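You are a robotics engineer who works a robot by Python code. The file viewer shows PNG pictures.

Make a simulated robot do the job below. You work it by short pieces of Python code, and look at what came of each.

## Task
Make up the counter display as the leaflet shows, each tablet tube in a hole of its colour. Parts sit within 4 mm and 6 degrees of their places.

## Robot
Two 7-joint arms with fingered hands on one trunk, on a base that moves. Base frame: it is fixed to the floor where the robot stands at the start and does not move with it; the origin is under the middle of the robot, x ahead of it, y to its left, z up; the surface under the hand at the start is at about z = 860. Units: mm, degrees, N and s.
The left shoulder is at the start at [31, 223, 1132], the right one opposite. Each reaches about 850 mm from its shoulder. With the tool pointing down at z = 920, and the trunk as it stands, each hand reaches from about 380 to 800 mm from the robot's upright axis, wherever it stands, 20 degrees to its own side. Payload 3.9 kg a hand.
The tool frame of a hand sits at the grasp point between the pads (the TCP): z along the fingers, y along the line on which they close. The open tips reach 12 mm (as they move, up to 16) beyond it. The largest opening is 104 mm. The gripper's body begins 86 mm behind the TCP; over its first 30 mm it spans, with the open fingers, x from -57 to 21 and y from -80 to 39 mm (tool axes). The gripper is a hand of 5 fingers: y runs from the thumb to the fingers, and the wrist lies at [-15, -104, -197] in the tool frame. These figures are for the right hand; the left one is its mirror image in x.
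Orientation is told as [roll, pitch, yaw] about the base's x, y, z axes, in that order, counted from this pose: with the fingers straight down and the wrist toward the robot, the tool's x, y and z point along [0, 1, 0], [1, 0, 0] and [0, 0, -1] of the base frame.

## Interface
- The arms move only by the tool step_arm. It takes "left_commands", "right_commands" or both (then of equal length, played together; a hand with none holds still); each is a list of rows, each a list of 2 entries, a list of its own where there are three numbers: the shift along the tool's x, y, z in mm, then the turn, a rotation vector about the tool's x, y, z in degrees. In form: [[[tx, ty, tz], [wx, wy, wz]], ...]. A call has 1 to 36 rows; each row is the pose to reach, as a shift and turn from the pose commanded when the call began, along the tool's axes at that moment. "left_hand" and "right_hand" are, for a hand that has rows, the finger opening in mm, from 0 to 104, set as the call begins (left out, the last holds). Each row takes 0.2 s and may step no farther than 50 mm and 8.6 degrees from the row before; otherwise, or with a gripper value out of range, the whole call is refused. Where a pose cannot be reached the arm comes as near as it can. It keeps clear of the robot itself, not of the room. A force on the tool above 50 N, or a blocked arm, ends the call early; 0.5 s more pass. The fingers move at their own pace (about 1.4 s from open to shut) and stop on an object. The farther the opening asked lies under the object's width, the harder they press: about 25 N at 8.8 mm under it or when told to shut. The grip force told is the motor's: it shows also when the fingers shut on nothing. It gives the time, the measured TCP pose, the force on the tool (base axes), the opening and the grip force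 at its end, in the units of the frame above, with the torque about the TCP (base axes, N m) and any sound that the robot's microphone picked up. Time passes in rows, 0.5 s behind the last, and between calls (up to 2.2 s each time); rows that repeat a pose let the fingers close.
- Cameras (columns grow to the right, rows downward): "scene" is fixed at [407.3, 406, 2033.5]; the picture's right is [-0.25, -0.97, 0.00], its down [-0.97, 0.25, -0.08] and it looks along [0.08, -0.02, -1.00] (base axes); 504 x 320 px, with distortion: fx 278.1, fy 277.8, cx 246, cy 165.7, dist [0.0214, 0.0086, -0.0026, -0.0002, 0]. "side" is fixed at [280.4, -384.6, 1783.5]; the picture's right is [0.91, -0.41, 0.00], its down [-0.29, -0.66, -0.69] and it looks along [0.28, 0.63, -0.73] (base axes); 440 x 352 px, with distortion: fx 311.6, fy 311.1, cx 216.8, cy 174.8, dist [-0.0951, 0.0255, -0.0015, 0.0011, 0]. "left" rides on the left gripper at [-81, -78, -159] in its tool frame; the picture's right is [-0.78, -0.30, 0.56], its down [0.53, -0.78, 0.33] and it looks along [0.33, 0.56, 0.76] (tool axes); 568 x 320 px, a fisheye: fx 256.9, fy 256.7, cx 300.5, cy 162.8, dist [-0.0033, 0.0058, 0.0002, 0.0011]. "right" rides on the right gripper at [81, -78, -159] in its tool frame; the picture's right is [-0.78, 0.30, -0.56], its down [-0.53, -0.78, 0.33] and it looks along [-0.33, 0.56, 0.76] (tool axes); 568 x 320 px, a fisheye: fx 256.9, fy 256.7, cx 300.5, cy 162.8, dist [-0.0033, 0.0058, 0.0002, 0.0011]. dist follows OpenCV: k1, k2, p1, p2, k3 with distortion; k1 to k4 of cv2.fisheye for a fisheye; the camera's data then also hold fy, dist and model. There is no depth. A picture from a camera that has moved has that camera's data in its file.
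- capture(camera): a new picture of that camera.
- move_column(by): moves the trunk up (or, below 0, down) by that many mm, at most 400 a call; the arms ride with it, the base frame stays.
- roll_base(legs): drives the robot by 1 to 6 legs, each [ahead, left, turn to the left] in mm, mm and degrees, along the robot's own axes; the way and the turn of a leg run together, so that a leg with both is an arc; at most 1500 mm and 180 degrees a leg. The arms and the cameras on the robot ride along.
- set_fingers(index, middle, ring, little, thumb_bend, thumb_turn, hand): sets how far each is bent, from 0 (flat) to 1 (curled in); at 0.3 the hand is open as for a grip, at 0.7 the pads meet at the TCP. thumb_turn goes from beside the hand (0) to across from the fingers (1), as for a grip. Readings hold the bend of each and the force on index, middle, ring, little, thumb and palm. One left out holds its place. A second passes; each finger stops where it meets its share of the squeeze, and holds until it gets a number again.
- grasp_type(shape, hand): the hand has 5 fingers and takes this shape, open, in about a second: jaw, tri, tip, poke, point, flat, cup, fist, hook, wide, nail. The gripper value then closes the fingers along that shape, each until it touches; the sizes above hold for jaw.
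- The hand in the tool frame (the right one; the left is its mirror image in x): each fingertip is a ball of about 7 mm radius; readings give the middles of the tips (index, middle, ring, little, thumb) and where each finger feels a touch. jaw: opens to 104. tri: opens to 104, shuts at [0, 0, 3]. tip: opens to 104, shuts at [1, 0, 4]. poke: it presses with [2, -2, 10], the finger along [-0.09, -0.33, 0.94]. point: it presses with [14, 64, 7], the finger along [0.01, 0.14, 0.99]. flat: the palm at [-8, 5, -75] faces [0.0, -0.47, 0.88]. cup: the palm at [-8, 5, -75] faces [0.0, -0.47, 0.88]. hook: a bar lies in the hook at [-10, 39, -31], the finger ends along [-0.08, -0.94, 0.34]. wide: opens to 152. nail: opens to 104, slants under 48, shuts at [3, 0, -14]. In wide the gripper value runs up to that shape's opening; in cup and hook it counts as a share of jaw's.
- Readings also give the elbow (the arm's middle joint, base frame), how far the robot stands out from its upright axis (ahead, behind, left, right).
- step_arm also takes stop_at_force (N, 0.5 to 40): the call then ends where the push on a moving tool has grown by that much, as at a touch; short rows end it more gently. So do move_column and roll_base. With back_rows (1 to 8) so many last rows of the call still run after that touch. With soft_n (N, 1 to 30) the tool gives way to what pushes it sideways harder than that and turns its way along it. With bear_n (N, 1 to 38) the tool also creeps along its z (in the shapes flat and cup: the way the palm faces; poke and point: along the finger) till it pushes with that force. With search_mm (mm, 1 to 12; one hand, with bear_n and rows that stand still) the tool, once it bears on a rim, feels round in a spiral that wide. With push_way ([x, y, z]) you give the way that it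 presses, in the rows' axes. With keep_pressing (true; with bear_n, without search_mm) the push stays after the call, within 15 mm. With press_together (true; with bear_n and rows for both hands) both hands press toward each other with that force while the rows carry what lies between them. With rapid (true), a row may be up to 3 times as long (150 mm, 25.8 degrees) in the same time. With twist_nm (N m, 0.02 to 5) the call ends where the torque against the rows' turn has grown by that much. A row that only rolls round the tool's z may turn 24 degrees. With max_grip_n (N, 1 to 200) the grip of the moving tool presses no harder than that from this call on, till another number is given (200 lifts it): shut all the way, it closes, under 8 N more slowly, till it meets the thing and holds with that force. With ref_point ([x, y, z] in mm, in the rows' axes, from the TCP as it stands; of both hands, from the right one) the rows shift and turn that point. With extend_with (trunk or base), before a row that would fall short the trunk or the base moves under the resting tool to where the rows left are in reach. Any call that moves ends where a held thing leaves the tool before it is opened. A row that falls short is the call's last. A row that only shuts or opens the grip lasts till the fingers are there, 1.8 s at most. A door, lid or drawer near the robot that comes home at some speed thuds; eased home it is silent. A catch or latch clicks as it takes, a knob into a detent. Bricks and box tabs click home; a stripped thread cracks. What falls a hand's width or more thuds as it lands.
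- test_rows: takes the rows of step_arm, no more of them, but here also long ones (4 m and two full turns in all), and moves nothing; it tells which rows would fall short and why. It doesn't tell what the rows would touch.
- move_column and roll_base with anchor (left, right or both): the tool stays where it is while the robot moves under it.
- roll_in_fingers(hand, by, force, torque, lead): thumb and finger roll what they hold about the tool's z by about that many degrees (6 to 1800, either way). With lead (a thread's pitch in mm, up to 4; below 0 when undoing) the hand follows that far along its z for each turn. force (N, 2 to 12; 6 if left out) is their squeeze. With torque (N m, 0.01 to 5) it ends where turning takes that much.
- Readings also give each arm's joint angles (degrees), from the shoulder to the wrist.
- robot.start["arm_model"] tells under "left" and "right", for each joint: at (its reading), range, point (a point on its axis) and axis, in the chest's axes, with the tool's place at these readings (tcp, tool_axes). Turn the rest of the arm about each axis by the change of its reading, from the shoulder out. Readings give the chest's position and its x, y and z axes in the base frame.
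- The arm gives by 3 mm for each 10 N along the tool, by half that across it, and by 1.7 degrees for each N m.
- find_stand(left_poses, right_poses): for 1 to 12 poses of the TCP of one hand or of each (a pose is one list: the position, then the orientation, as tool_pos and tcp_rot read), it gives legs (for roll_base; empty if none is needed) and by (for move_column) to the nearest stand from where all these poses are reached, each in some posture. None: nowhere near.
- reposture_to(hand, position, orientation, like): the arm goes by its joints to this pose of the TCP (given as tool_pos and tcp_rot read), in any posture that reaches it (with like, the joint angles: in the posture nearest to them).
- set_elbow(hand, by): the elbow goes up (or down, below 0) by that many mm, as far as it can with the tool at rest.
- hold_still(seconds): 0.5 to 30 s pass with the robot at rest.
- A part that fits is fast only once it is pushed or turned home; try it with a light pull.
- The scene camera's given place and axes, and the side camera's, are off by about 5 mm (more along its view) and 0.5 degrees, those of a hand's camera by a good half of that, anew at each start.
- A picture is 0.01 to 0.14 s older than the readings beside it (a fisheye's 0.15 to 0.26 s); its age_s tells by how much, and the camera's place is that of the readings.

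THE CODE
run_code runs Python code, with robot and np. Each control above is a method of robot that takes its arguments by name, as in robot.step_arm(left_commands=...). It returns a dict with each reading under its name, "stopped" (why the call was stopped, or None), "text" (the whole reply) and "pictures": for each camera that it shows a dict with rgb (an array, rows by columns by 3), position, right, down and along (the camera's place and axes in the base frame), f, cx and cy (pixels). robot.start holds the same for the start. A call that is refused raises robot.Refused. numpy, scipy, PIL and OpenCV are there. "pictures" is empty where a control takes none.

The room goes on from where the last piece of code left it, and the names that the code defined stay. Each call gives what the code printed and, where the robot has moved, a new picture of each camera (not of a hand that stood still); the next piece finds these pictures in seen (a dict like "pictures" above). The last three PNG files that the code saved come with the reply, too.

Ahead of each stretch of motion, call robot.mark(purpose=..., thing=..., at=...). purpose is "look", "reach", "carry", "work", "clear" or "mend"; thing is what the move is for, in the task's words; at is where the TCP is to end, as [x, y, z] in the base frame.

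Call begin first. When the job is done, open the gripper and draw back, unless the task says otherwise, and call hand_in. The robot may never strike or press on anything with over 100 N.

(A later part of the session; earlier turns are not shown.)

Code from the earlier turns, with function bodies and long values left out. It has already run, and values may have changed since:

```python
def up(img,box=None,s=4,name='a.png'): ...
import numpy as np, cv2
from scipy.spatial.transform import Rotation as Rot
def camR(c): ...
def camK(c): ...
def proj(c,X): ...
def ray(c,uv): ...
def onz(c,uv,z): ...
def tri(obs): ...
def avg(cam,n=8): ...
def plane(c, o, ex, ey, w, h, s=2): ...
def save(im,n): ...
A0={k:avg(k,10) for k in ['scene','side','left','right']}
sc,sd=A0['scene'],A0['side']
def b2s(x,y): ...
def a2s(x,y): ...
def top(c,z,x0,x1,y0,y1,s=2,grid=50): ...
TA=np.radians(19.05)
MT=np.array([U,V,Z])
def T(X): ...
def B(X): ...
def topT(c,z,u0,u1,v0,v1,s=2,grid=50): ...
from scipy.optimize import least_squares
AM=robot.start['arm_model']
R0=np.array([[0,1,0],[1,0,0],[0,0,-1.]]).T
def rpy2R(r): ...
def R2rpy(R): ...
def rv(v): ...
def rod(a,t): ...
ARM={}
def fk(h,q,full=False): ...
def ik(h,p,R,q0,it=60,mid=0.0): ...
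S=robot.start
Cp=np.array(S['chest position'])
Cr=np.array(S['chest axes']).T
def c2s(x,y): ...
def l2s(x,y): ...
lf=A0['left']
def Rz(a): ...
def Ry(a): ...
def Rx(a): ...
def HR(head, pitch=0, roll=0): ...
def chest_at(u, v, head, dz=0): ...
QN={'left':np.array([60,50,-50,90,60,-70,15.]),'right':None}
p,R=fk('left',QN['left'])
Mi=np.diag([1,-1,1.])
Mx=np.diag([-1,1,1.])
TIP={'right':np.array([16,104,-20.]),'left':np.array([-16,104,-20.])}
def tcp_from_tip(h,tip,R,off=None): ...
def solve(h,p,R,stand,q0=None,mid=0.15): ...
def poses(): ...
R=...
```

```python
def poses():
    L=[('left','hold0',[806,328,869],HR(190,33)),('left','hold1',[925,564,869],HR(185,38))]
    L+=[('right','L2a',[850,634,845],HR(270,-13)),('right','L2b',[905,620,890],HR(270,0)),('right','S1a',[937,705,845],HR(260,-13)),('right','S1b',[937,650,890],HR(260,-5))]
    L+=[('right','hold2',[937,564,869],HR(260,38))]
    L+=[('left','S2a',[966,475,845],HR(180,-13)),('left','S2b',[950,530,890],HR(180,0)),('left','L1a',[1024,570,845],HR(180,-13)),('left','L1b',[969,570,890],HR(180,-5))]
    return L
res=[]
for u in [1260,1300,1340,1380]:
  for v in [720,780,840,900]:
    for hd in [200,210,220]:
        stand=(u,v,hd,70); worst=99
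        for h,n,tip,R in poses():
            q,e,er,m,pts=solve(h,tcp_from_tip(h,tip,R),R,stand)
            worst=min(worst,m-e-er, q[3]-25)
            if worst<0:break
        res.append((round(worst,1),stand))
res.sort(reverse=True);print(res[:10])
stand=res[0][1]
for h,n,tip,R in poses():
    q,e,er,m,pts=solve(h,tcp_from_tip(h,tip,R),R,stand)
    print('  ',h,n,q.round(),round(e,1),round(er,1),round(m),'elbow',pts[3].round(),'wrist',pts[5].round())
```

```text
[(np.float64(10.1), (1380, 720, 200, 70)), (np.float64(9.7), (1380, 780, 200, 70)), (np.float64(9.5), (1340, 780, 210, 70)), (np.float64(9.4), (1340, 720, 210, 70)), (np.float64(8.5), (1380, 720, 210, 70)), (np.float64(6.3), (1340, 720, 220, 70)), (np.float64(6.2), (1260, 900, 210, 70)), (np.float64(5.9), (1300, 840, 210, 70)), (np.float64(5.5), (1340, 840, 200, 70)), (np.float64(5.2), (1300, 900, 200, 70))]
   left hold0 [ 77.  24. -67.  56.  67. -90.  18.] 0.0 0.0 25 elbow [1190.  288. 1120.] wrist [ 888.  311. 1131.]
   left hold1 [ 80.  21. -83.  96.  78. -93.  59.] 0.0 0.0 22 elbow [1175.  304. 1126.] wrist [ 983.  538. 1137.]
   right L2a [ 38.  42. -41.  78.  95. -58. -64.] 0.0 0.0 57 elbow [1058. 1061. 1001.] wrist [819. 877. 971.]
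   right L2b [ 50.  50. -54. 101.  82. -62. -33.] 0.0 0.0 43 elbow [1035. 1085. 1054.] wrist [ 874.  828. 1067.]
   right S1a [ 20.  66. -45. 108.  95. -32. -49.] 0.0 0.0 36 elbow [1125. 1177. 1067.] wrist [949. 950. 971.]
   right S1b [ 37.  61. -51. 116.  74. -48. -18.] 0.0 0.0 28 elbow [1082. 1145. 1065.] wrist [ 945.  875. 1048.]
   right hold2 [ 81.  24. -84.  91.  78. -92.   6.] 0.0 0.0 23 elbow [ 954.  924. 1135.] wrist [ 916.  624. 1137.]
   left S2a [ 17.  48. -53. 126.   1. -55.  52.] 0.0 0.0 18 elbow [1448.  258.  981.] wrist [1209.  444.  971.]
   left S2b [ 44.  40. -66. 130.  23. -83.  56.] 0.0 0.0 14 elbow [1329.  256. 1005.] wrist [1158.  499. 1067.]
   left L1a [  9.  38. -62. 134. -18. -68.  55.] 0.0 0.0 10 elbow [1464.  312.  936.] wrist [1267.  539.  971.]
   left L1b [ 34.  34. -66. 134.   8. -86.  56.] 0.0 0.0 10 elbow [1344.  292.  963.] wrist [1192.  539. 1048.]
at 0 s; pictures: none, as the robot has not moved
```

```python
ST=dict(robot.start)
def upd(r,show=True):
    ST.update({k:v for k,v in r.items() if k!='pictures'})
    if show: print(brief(r))
    return r
def cur(h):  # pose in table frame
    return T(ST[h+'_tool_pos']), MT@rpy2R(ST[h+'_tcp_rot'])
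def base_pose():
    x,y,hd=ST['robot x, y, heading']; p=T([x,y,0]); return p[0],p[1],hd-np.degrees(TA)
def brief(r):
    s='t=%s stopped=%s base=%s\n'%(r.get('time'),r.get('stopped'),np.round(base_pose(),1))
    for h in ['left','right']:
        p,R=cur(h)
        s+='%s p=%s hpr=%s F=%s w=%s ff=%s q=%s\n'%(h,p.round(1),Rot.from_matrix(R@R0.T).as_euler('ZYX',degrees=True).round(1),T(ST[h+'_wrist_force']).round(1),ST[h+'_width'],ST[h+'_finger forces'],np.round(ST[h+'_joint angles']))
    extra=[l for l in r['text'].split('\n') if l.split(':')[0] not in robot.start]
    return s+'\n'.join(extra)
def leg(a,b,arc=True):
    d=Rz(-a[2])@np.array([b[0]-a[0],b[1]-a[1],0]); th=(b[2]-a[2]+180)%360-180; t=np.radians(th)
    if arc and abs(t)>1e-3:
        Vm=np.array([[np.sin(t),-(1-np.cos(t))],[1-np.cos(t),np.sin(t)]])/t; d[:2]=np.linalg.solve(Vm,d[:2])
    return [round(float(d[0]),1),round(float(d[1]),1),round(float(th),1)]
robot.mark(purpose='reach',thing='insert of the counter display',at=B([820,328,880]).round().tolist())
r=upd(robot.move_column(by=70))
print(r['chest position'],r['chest axes'])
L=[leg(base_pose(),(-30,640,-37))];print(L)
r=upd(robot.roll_base(legs=L))
```

```text
t=1.5 stopped=None base=[  0.5  -2.1 -19. ]
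left p=[ 555.1  286.8 1225.2] hpr=[-19.1   0.2  -0.1] F=[ 0.7 -0.  -0.3] w=103.7 ff=[0.1, 0.2, 0.0, 0.0, 0.1, 0.0] q=[  72.   64.  -16.   96.   69. -112.   14.]
right p=[ 299.8  -43.2 1268.4] hpr=[-19.    0.1   0. ] F=[-1.1  0.1  0.1] w=103.5 ff=[0.0, 0.0, 0.0, 0.0, 0.0, 0.0] q=[132.   9. -75. 106. -82. 104. -81.]

[-23.8, 1.7, 1205.2] [[0.9998, -0.0001, -0.021], [0.0, 1.0, -0.0023], [0.021, 0.0023, 0.9998]]
[[-329.9, 554.7, -17.9]]
t=5.7 stopped=None base=[-17.3 650.8 -38.4]
left p=[ 604.4  736.8 1225.4] hpr=[-38.6   0.   -0.1] F=[-0.9 -0.2  0.6] w=103.7 ff=[0.0, 0.0, 0.0, 0.0, 0.1, 0.0] q=[  72.   64.  -16.   96.   69. -112.   14.]
right p=[ 253.3  510.6 1269.1] hpr=[-38.6   0.   -0.2] F=[ 1.3 -0.6 -0.1] w=103.5 ff=[0.0, 0.0, 0.0, 0.0, 0.1, 0.1] q=[132.   9. -75. 106. -82. 104. -81.]
at 6 s; pictures: scene, right, left, side
```

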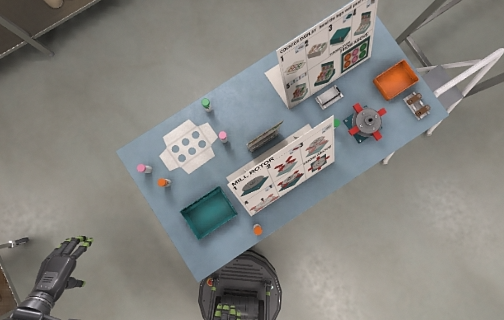

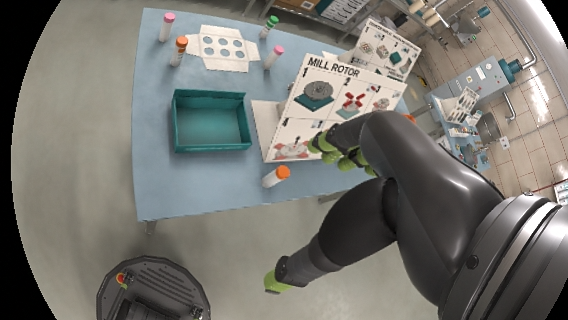

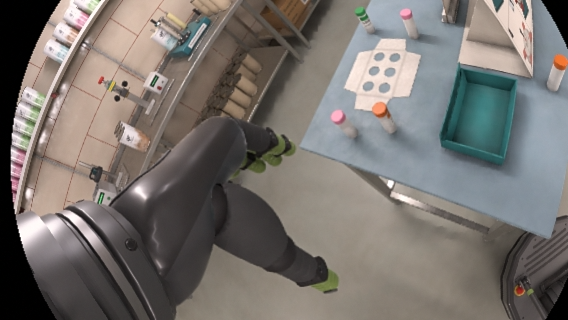

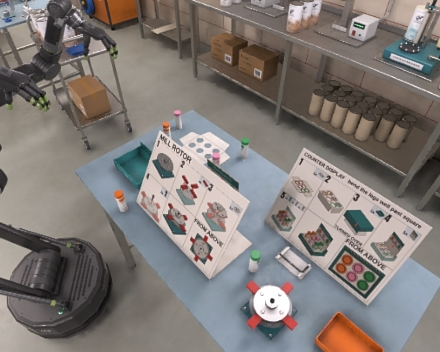

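```python
def snap(cams=('scene','side','left','right'),n=6):
    o={}
    for k in cams:
        o[k]=avg(k,n)
        if k in('left','right'): o[k]['tool']=(np.array(ST[k+'_tool_pos']),rpy2R(ST[k+'_tcp_rot']))
        o[k]['name']=k
    return o
for k in A0:
    A0[k]['name']=k
    if k in('left','right'): A0[k]['tool']=(np.array(S[k+'_tool_pos']),rpy2R(S[k+'_tcp_rot']))
A1=snap()
def zoom(c,box,s,name=None,marks=None,step=10):
    img=c['rgb'] if isinstance(c,dict) else c
    im=cv2.resize(img[box[1]:box[3],box[0]:box[2]],None,fx=s,fy=s,interpolation=cv2.INTER_CUBIC).copy()
    f=lambda x,y:(int(round((x-box[0]+.5)*s-.5)),int(round((y-box[1]+.5)*s-.5)))
    if step:
        for x in range(-(-box[0]//step)*step,box[2],step):
            a=f(x,box[1]);cv2.line(im,(a[0],0),(a[0],8),(255,255,0),1);cv2.putText(im,str(x),(a[0]-12,20),0,.38,(255,255,0),1)
        for y in range(-(-box[1]//step)*step,box[3],step):
            a=f(box[0],y);cv2.line(im,(0,a[1]),(8,a[1]),(255,255,0),1);cv2.putText(im,str(y),(10,a[1]+4),0,.38,(255,255,0),1)
    if marks is not None:
        for m in marks:
            m=np.atleast_2d(m)
            if len(m)==1: cv2.drawMarker(im,f(*m[0]),(255,0,0),cv2.MARKER_CROSS,9,1)
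            else: cv2.polylines(im,[np.array([f(*p) for p in m],np.int32)],False,(255,0,0),1)
    if name: save(im,name)
    return im
zoom(A1['right'],(125,0,325,230),6,'a.png')
zoom(A1['left'],(290,0,568,245),6,'b.png')
zoom(A1['scene'],(110,90,300,290),7,'c.png')
```

```text
at 6 s; pictures: a.png, b.png, c.png
```

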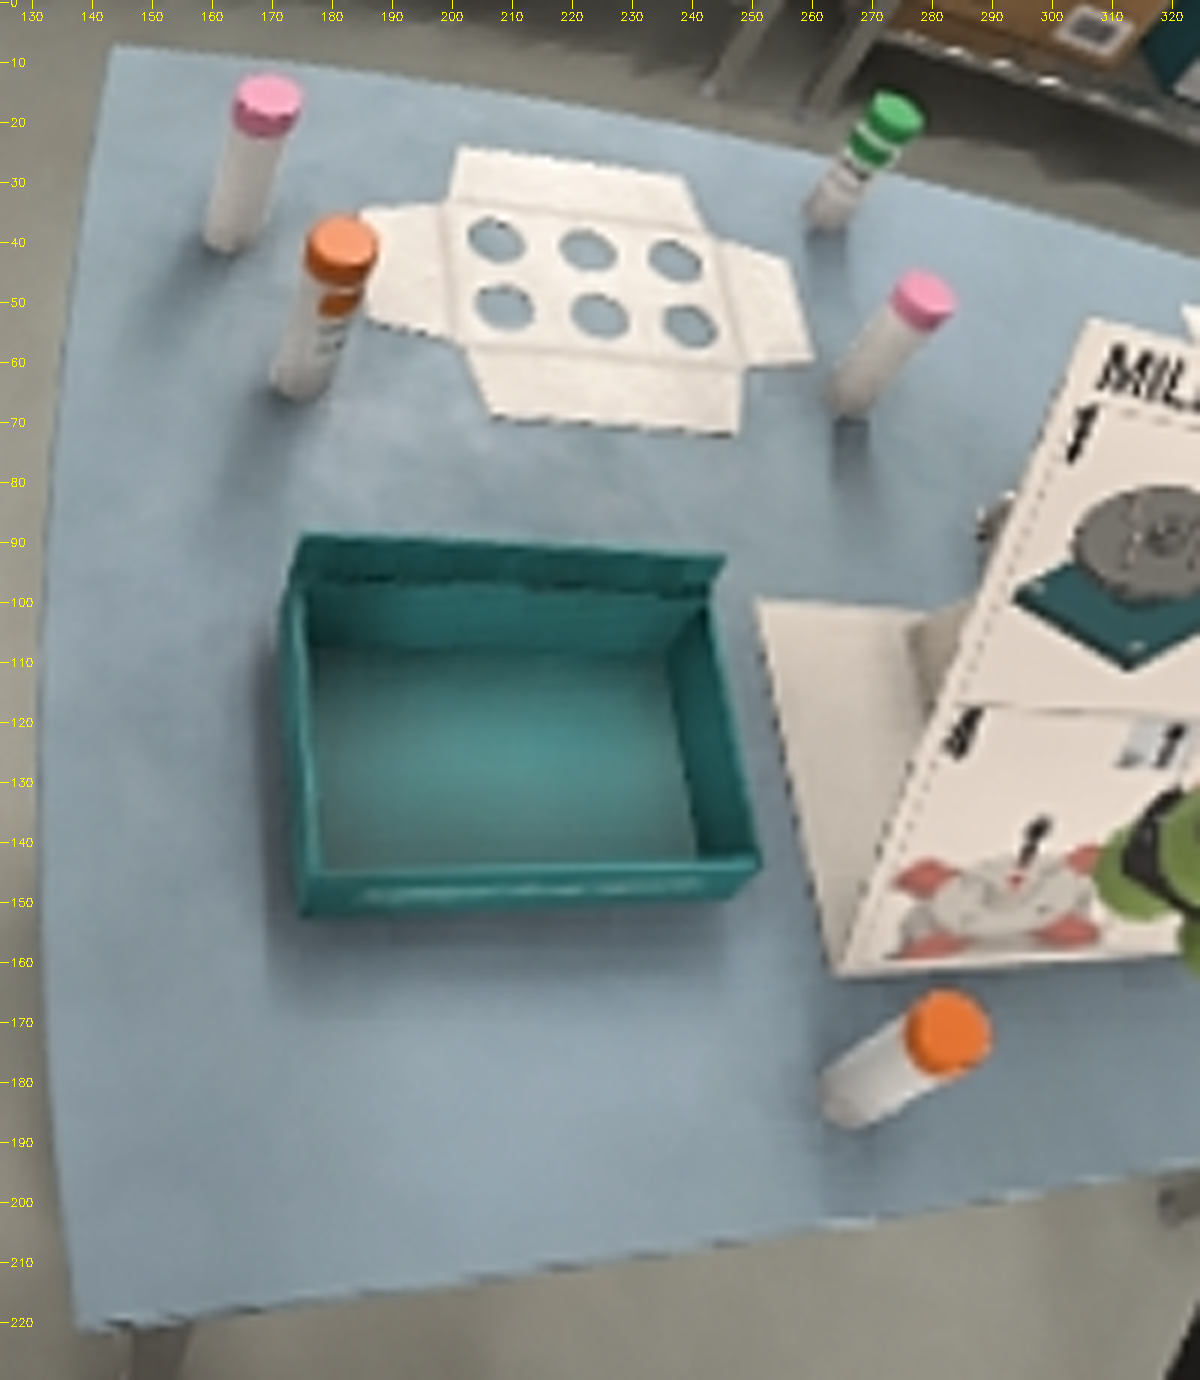

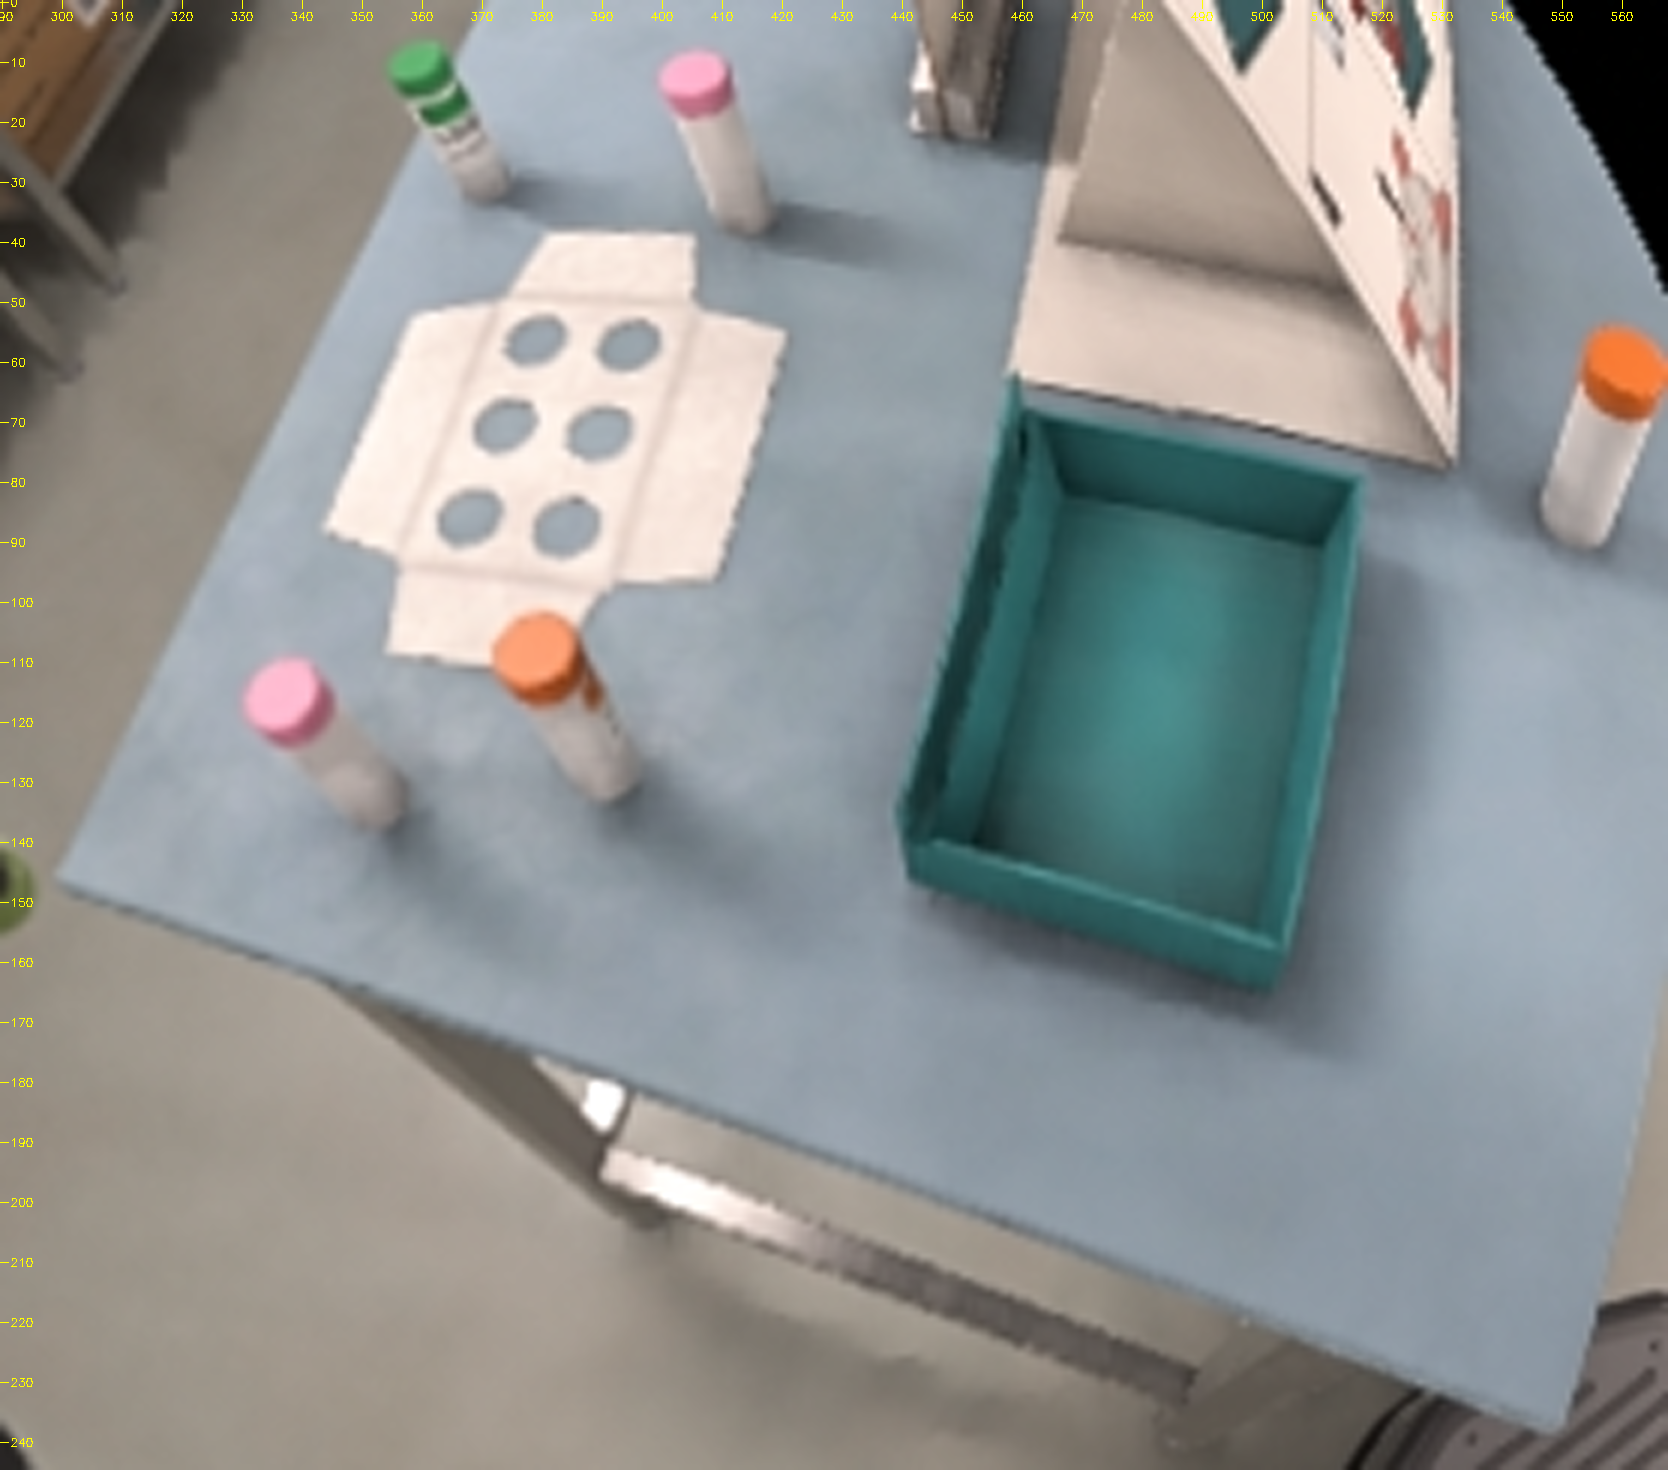

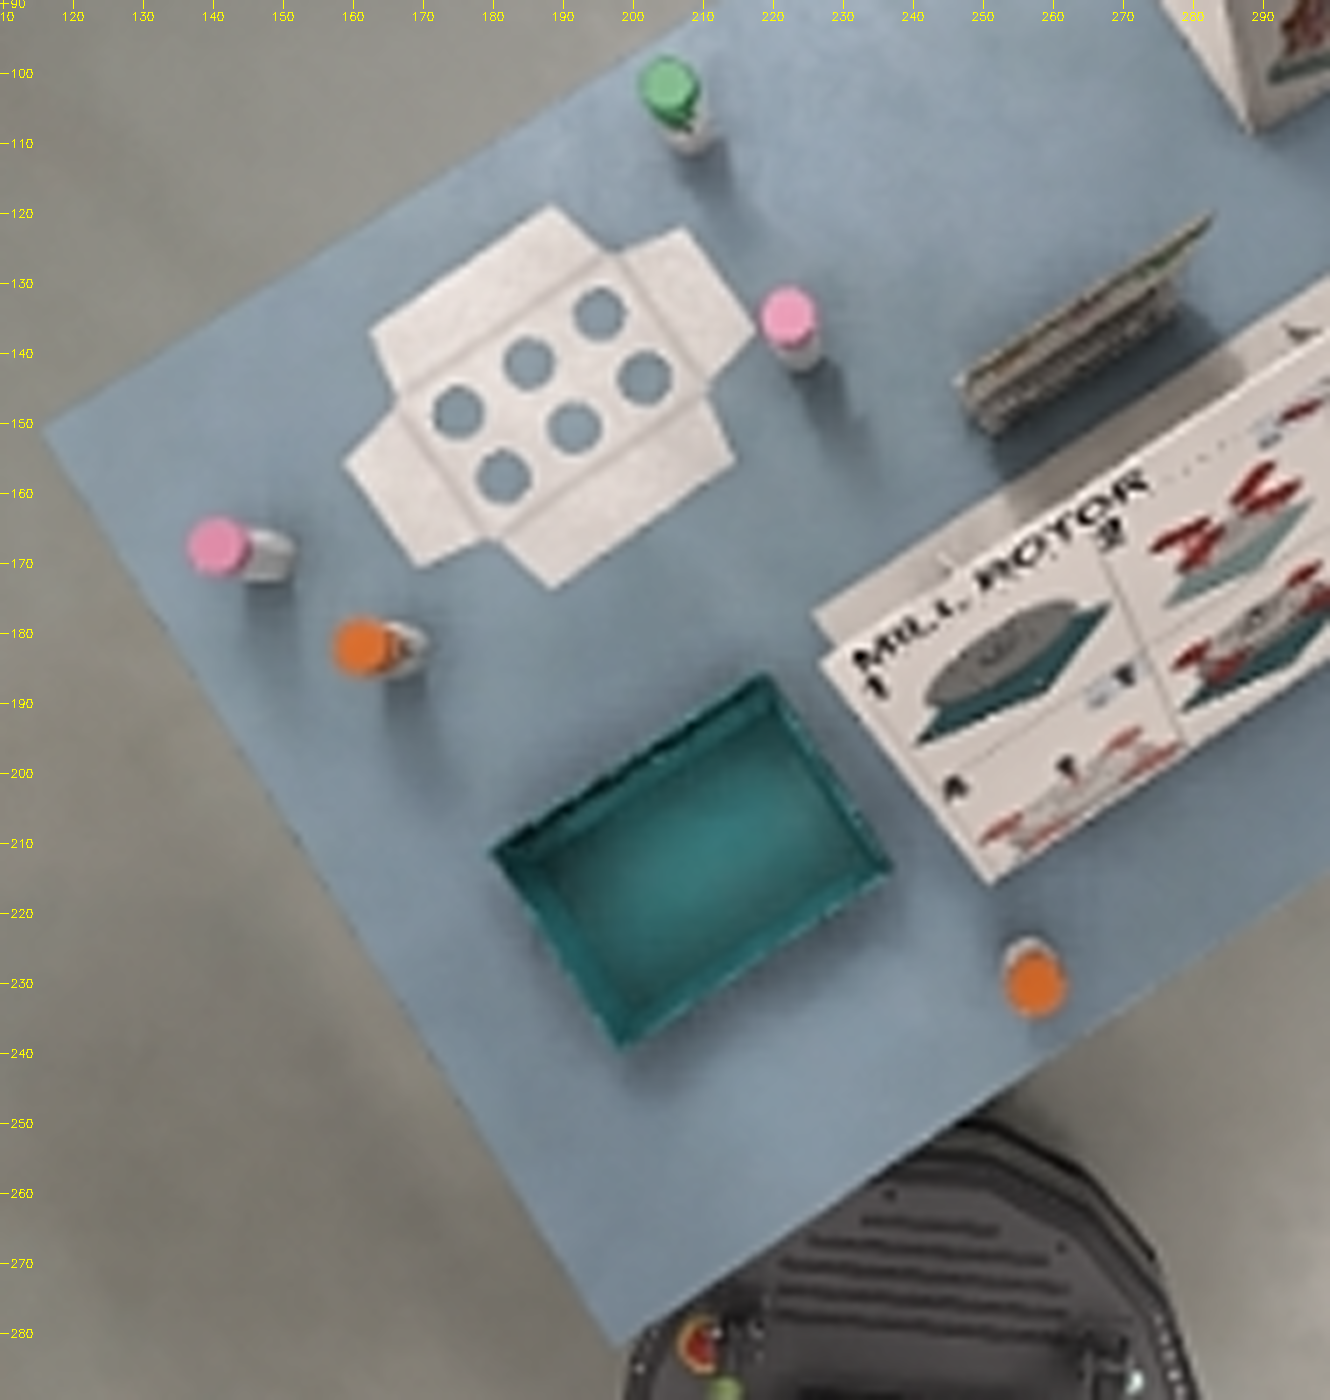

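```python
OBS=[]  # (cam dict, name, uv)
def addobs(c,box,s,d):
    for n,(x,y) in d.items(): OBS.append((c,n,np.array([(x+.5)/s-.5+box[0],(y+.5)/s-.5+box[1]])))
addobs(A1['right'],(125,0),6,dict(FL=(111,45),NL=(78,1329),h00=(496,240),h10=(587,249),h20=(675,260),h01=(504,306),h11=(599,316),h21=(690,326),L1p=(458,147),L1m=(686,178),L2p=(490,416),L2m=(737,435),S2p=(787,257),S2m=(814,359),tBL=(302,535),tBR=(726,557),tFR=(762,858),tFL=(303,873),tFLb=(301,917),tiBR=(667,655),pink1=(268,95),orange1=(342,241),green1=(897,112),pink2=(923,293),orange2=(949,1028),mTL=(1088,319),mBL=(837,977),mbase=(754,599)))
addobs(A1['left'],(290,0),6,dict(FL=(55,878),NL=(1561,1431),h00=(470,517),h10=(505,426),h20=(535,340),h01=(566,526),h11=(599,433),h21=(629,345),L1p=(322,529),L1m=(411,316),L2p=(717,579),L2m=(787,331),S2p=(545,232),S2m=(696,234),S1p=(386,653),tBL=(896,814),tBR=(1014,374),tFR=(1366,477),tFL=(1285,946),tFLb=(1274,991),tiBR=(1063,491),pink1=(285,695),orange1=(537,650),green1=(419,62),pink2=(695,75),orange2=(1624,357),mBL=(1455,468)))
addobs(A1['scene'],(110,90),7,dict(FL=(42,427),NL=(617,1349),h00=(458,412),h10=(528,362),h20=(599,313),h01=(503,476),h11=(574,427),h21=(645,378),L1p=(369,332),L1m=(551,204),L2p=(552,589),L2m=(736,460),S2p=(684,226),S2m=(757,329),S1p=(342,463),S1m=(419,569),tBL=(488,853),tBR=(765,671),tFR=(893,868),tFL=(620,1050),pink1=(216,546),orange1=(360,647),green1=(667,84),pink2=(789,315),orange2=(1036,986),mTL=(818,661),mBL=(992,885),mbase=(810,611)))
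addobs(A0['scene'],(110,0),4,dict(mTR=(893,460),cTL=(665,201),cBL=(716,435),cBR=(1041,232),hdrR=(692,484),green2=(904,492)))
addobs(A0['side'],(255,135),7,dict(cTL=(343,90),cBL=(66,603),cBR=(787,1193)))
addobs(A0['side'],(90,90),7,dict(FL=(718,138),h00=(771,352),h10=(826,388),h01=(714,386),h11=(769,424),L1p=(836,292),L1m=(977,384),S1p=(714,292),S1m=(626,346),S2p=(979,468),tBL=(356,366),tFL=(167,490),pink1=(615,153),orange1=(531,237),green1=(1086,353),pink2=(883,455),green2=(1160,1148),mTR=(1120,783),mTL=(487,290),hdrL=(822,487),hdrR=(1041,655)))
addobs(A0['left'],(240,0),4,dict(h00=(144,764),h10=(198,697),h20=(252,629),h01=(186,815),h11=(244,745),h21=(302,673),S2p=(318,520),S2m=(400,585),L2p=(242,920),green1=(226,362),pink2=(373,507),mTL=(268,836),mBL=(815,1183),tBL=(160,1218),tFR=(678,1183),hdrL=(537,408),hdrR=(772,120)))
CN=['scene','side','left','right']; COR={k:np.zeros(6) for k in CN}
def fix(c,cor=None):
    # corrected camera, in TABLE frame
    x=(COR if cor is None else cor)[c['name']]; R=camR(c); u_,s_,v_=np.linalg.svd(R);R=u_@v_
    o=dict(c); o['position']=T(c['position']+x[:3]@R); R2=rv(x[3:])@R@MT.T; o['right'],o['down'],o['along']=R2; return o
ZT=860.; ZTs=3.
FLAT=['FL','NL','tFLb']; CARD=['h00','h10','h20','h01','h11','h21']
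KNOWN={}
def BA(show=True):
    global COR,PT,ZTe
    names=sorted({n for c,n,uv in OBS}); cams={id(c):c for c,n,uv in OBS}
    hc=[i for i,c in cams.items() if c['name'] in('left','right')]
    X0=[]
    for n in names:
        o=[(fix(c),uv) for c,m,uv in OBS if m==n]
        X0.append(KNOWN[n][0] if n in KNOWN else tri(o)[0])
    grp={i:([names.index(n) for c,n,uv in OBS if id(c)==i],np.array([uv for c,n,uv in OBS if id(c)==i])) for i in cams}
    def f(x,raw=False):
        cor={k:x[6*i:6*i+6] for i,k in enumerate(CN)}; zt=x[24]; X=x[25:25+3*len(names)].reshape(-1,3); D=x[25+3*len(names):].reshape(-1,6);r=[]
        for i,c in cams.items():
            cc=dict(cor)
            if i in hc: cc[c['name']]=cor[c['name']]+D[hc.index(i)]
            r.append((proj(fix(c,cc),X[grp[i][0]])-grp[i][1]).ravel()/.4)
        if raw: return r
        for k in CN: r.append(cor[k]/(np.array([4,4,7,.4,.4,.4]) if k in CN[:2] else np.array([2.5,2.5,4,.25,.25,.25])))
        r.append((D/np.array([.4,.4,.4,.07,.07,.07])).ravel())
        r.append([(zt-ZT)/ZTs]+[(X[names.index(n),2]-zt)/.5 for n in FLAT]+[(X[names.index(n),2]-zt-1)/.7 for n in CARD])
        for n,(P,s) in KNOWN.items():
            if n in names: r.append((X[names.index(n)]-P)/s)
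        return np.concatenate(r)
    x0=np.r_[np.concatenate([COR[k] for k in CN]),ZT,np.ravel(X0),np.zeros(6*len(hc))]
    s=least_squares(f,x0,loss='soft_l1',f_scale=1.5,x_scale='jac',max_nfev=40);x=s.x
    COR={k:x[6*i:6*i+6] for i,k in enumerate(CN)};PT=dict(zip(names,x[25:25+3*len(names)].reshape(-1,3)));ZTe=x[24]
    if show:
        print({k:v.round(2).tolist() for k,v in COR.items()},'table z',round(ZTe,1))
        print('rms px',[(cams[i]['name'],round(float(np.sqrt(np.mean(r**2))*.4),2)) for i,r in zip(cams,f(x,True))])
BA()
for n in PT: print(n,PT[n].round(1))
```

```text
{'scene': [-2.34, -2.59, -0.49, -0.11, 0.05, -0.26], 'side': [3.19, -7.89, 1.71, 0.05, 0.18, -0.26], 'left': [0.86, 1.15, -1.59, -0.02, -0.03, 0.08], 'right': [-0.73, 1.67, 0.34, -0.12, 0.34, -0.0]} table z 860.2
rms px [('right', 0.4), ('left', 0.26), ('scene', 0.25), ('scene', 0.21), ('side', 0.26), ('left', 0.21)]
FL [964.8 621.5 860. ]
L1m [910.6 289.8 861.6]
L1p [906.  424.  861.6]
L2m [716.7 282.8 860.1]
L2p [712.4 417.4 860.6]
NL [316.7 628.  859.9]
S1m [767.6 477.1 861.5]
S1p [846.6 480.9 861.1]
S2m [775.6 228.3 863.3]
S2p [854.  230.5 862.5]
cBL [708.9 -92.4 861.8]
cBR [ 699.7 -511.9  860.3]
cTL [ 858.   -93.8 1123.5]
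green1 [902.8 194.5 950.1]
green2 [ 544.7 -188.1  950.8]
h00 [834.  406.5 861.3]
h01 [785.9 405.1 861.5]
h10 [835.9 354.5 861.2]
h11 [787.4 352.8 861.2]
h20 [837.8 302.6 861.3]
h21 [789.2 300.5 861.2]
hdrL [ 659.7  153.2 1030.4]
hdrR [ 6.5840e+02 -7.0000e-01  1.0315e+03]
mBL [419.7 296.3 865.3]
mTL [ 571.   295.3 1125.4]
mTR [ 568.1 -125.5 1124.9]
mbase [613.9 294.6 862.1]
orange1 [728.6 510.6 951.7]
orange2 [369. 302. 952.]
pink1 [820.9 546.6 950.8]
pink2 [754.3 210.8 949.7]
tBL [599.1 523.4 916.9]
tBR [598.3 335.5 916.1]
tFL [462.7 524.4 900. ]
tFLb [460.9 523.8 860.2]
tFR [461.1 332.9 891.3]
tiBR [580.6 345.1 860.3]
at 6 s; pictures: none, as the robot has not moved
```

```python
def route(wps):
    a=base_pose();L=[]
    for b in wps: L.append(leg(a,b));a=b
    return L
L=route([(330,1090,-80),(950,1130,-115),(1375,770,-157)]);print(L)
r=upd(robot.roll_base(legs=L))
print(r['chest position'],r['chest axes'],r['stands out'])
```

```text
[[-204.1, 534.8, -41.6], [-122.5, 619.1, -35.0], [-56.9, 566.8, -42.0]]
t=16.7 stopped=None base=[1403.4  760.8 -155.6]
left p=[1197.8  176.6 1227.7] hpr=[-155.5    0.     0. ] F=[ 0.8 -0.1 -0.4] w=103.7 ff=[0.0, 0.0, 0.0, 0.1, 0.0, 0.0] q=[  72.   64.  -16.   96.   69. -112.   14.]
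right p=[1155.6  592.4 1268.6] hpr=[-1.555e+02  1.000e-01  0.000e+00] F=[ 0.3 -0.7  0.2] w=103.5 ff=[0.0, 0.0, 0.0, 0.0, 0.1, 0.1] q=[132.   9. -75. 106. -82. 104. -81.]

[1094.8, 1196.6, 1204.8] [[-0.7251, -0.6883, -0.0207], [0.6885, -0.7252, -0.0011], [-0.0143, -0.0151, 0.9998]] [506.0, 356.0, 587.0, 315.0]
at 17 s; pictures: scene, right, left, side
```

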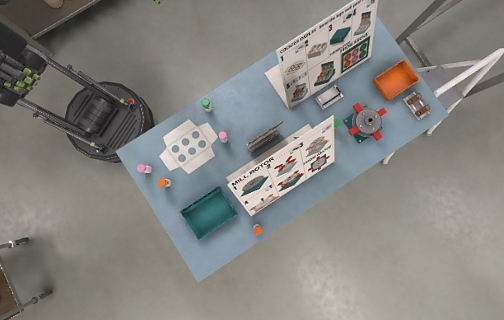

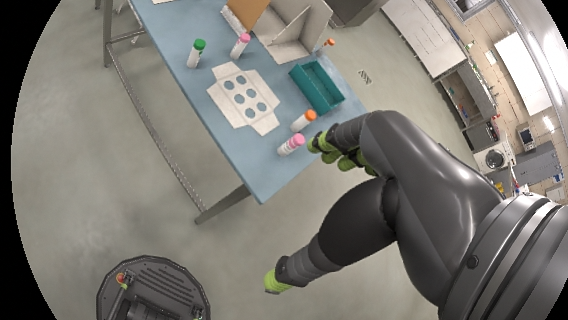

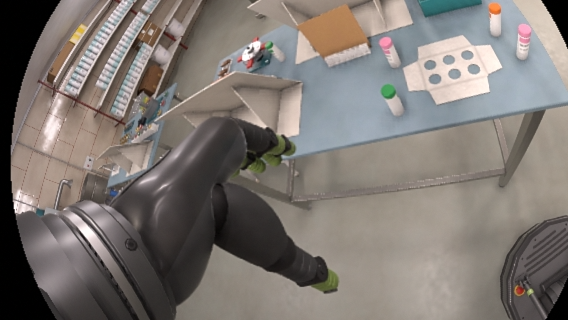

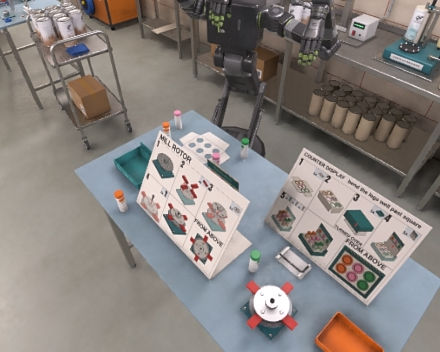

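```python
A2=snap(('left','right'))
np.set_printoptions(suppress=True,linewidth=170)
robot.mark(purpose='reach',thing='insert of the counter display',at=B([820,328,880]).round().tolist())
r=upd(robot.set_fingers(index=0,middle=1,ring=1,little=1,thumb_bend=0.2,thumb_turn=0.2,hand='left'),False)
print(r['left_fingertips'],r['left_bend'],r['left_shape'],r['left_finger forces'])
r=upd(robot.set_fingers(index=0,middle=1,ring=1,little=1,thumb_bend=0.2,thumb_turn=0.2,hand='right'),False)
print(r['right_fingertips'],r['right_bend'])
def chest_now(): return T(ST['chest position']), MT@np.array(ST['chest axes']).T
def solve_now(h,p,R,q0=None,mid=0.15):
    cp,cr=chest_now()
    q,e,er=ik(h,cr.T@(p-cp),cr.T@R,QN['left'] if q0 is None else q0,it=50,mid=mid)
    _,_,pts,_=fk(h,q,True)
    m=np.minimum(q-ARM[h]['rg'][:,0],ARM[h]['rg'][:,1]-q).min()
    return q,e,er,m,pts@cr.T+cp
for h in TIP: TIP[h]=np.array(ST[h+'_fingertips'][0])
for h,n,tip,R in poses():
    q,e,er,m,pts=solve_now(h,tcp_from_tip(h,np.array(tip)+[7,0,0],R),R)
    print('  ',h,n,q.round(),round(e,1),round(er,1),round(m),'elbow',pts[3].round(),'wrist',pts[5].round())
```

```text
[[-10.4, 86.3, -14.5], [9.9, -14.5, -26.4], [24.6, -16.3, -23.4], [34.9, -10.3, -18.9], [-75.9, -61.8, -28.4]] [0.1, 0.85, 0.82, 0.77, 0.27, 0.47] fingers [0.0, 0.1, 0.0, 0.1, 0.1, 0.0]
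[[9.6, 80.3, -8.9], [-10.5, -14.5, -28.5], [-24.1, -18.4, -23.2], [-33.4, -13.1, -23.1], [73.4, -62.9, -26.5]] [0.13, 0.85, 0.82, 0.8, 0.27, 0.5]
   left hold0 [ 78.   6. -58.  21.  57. -85.  -3.] 13.4 1.0 19 elbow [1195.  403. 1142.] wrist [ 904.  320. 1123.]
   left hold1 [ 76.  17. -82.  83.  76. -93.  46.] 0.0 0.0 22 elbow [1229.  358. 1123.] wrist [ 987.  541. 1129.]
   right L2a [ 40.  39. -43.  76.  92. -55. -57.] 0.0 0.0 60 elbow [1053. 1063. 1007.] wrist [833. 856. 987.]
   right L2b [ 52.  44. -56.  95.  79. -63. -27.] 0.0 0.0 49 elbow [1025. 1074. 1054.] wrist [ 887.  805. 1078.]
   right S1a [ 26.  62. -50. 108.  82. -32. -31.] 0.0 0.0 36 elbow [1104. 1184. 1057.] wrist [958. 928. 987.]
   right S1b [ 41.  54. -54. 112.  68. -52.  -9.] 0.0 0.0 32 elbow [1061. 1135. 1053.] wrist [ 955.  852. 1061.]
   right hold2 [ 77.  16. -82.  75.  76. -92.   3.] 0.0 0.0 23 elbow [ 981.  895. 1131.] wrist [ 925.  598. 1131.]
   left S2a [ 23.  45. -54. 114.  13. -48.  42.] 0.0 0.0 30 elbow [1478.  310.  984.] wrist [1208.  448.  967.]
   left S2b [ 46.  38. -65. 119.  30. -74.  47.] 0.0 0.0 25 elbow [1382.  302. 1018.] wrist [1159.  503. 1062.]
   left L1a [ 15.  40. -60. 127.  -5. -61.  50.] 0.0 0.0 17 elbow [1496.  346.  951.] wrist [1266.  543.  967.]
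   left L1b [ 38.  35. -65. 125.  17. -76.  50.] 0.0 0.0 19 elbow [1394.  325.  985.] wrist [1192.  543. 1044.]
at 21 s; pictures: scene, right, left, side
```

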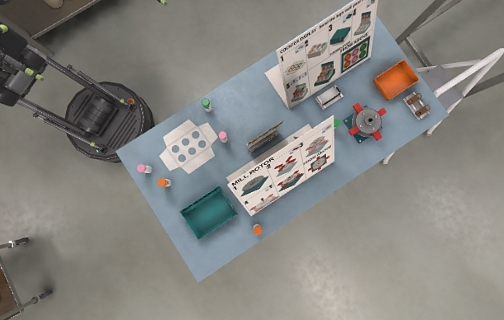

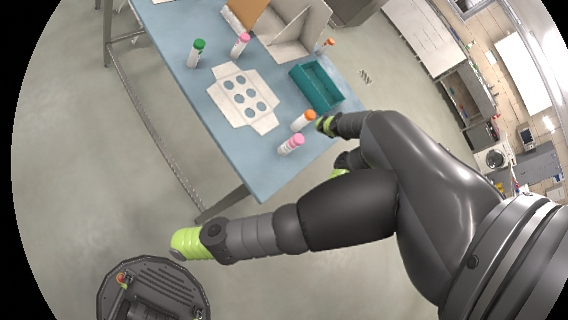

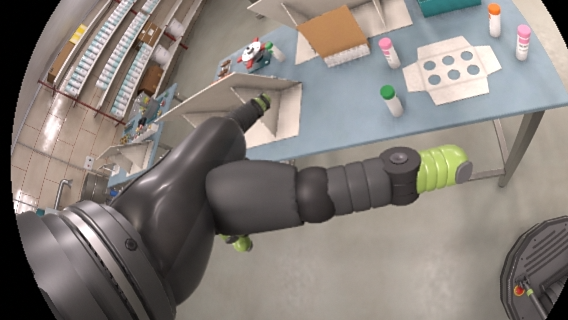

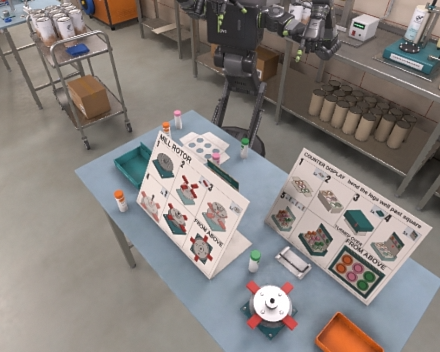

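```python
print(ST['left_fingertips'],ST['left_bend'])
c=robot.capture(camera='left'); print(c.keys()); print(c['text'] if 'text' in c else '')
zoom(A2['right'],(170,20,370,220),6,'a.png')
zoom(A2['left'],(340,0,568,130),7,'b.png')
```

```text
[[-12.5, 97.5, -25.2], [9.8, -7.1, -58.2], [23.7, -15.9, -59.4], [32.4, -20.9, -40.6], [-100.4, -49.0, -58.4]] [0.0, 1.0, 0.97, 0.87, 0.25, 0.22]
dict_keys(['stopped', 'text', 'taken', 'pictures'])
taken
at 21 s; pictures: a.png, b.png
```

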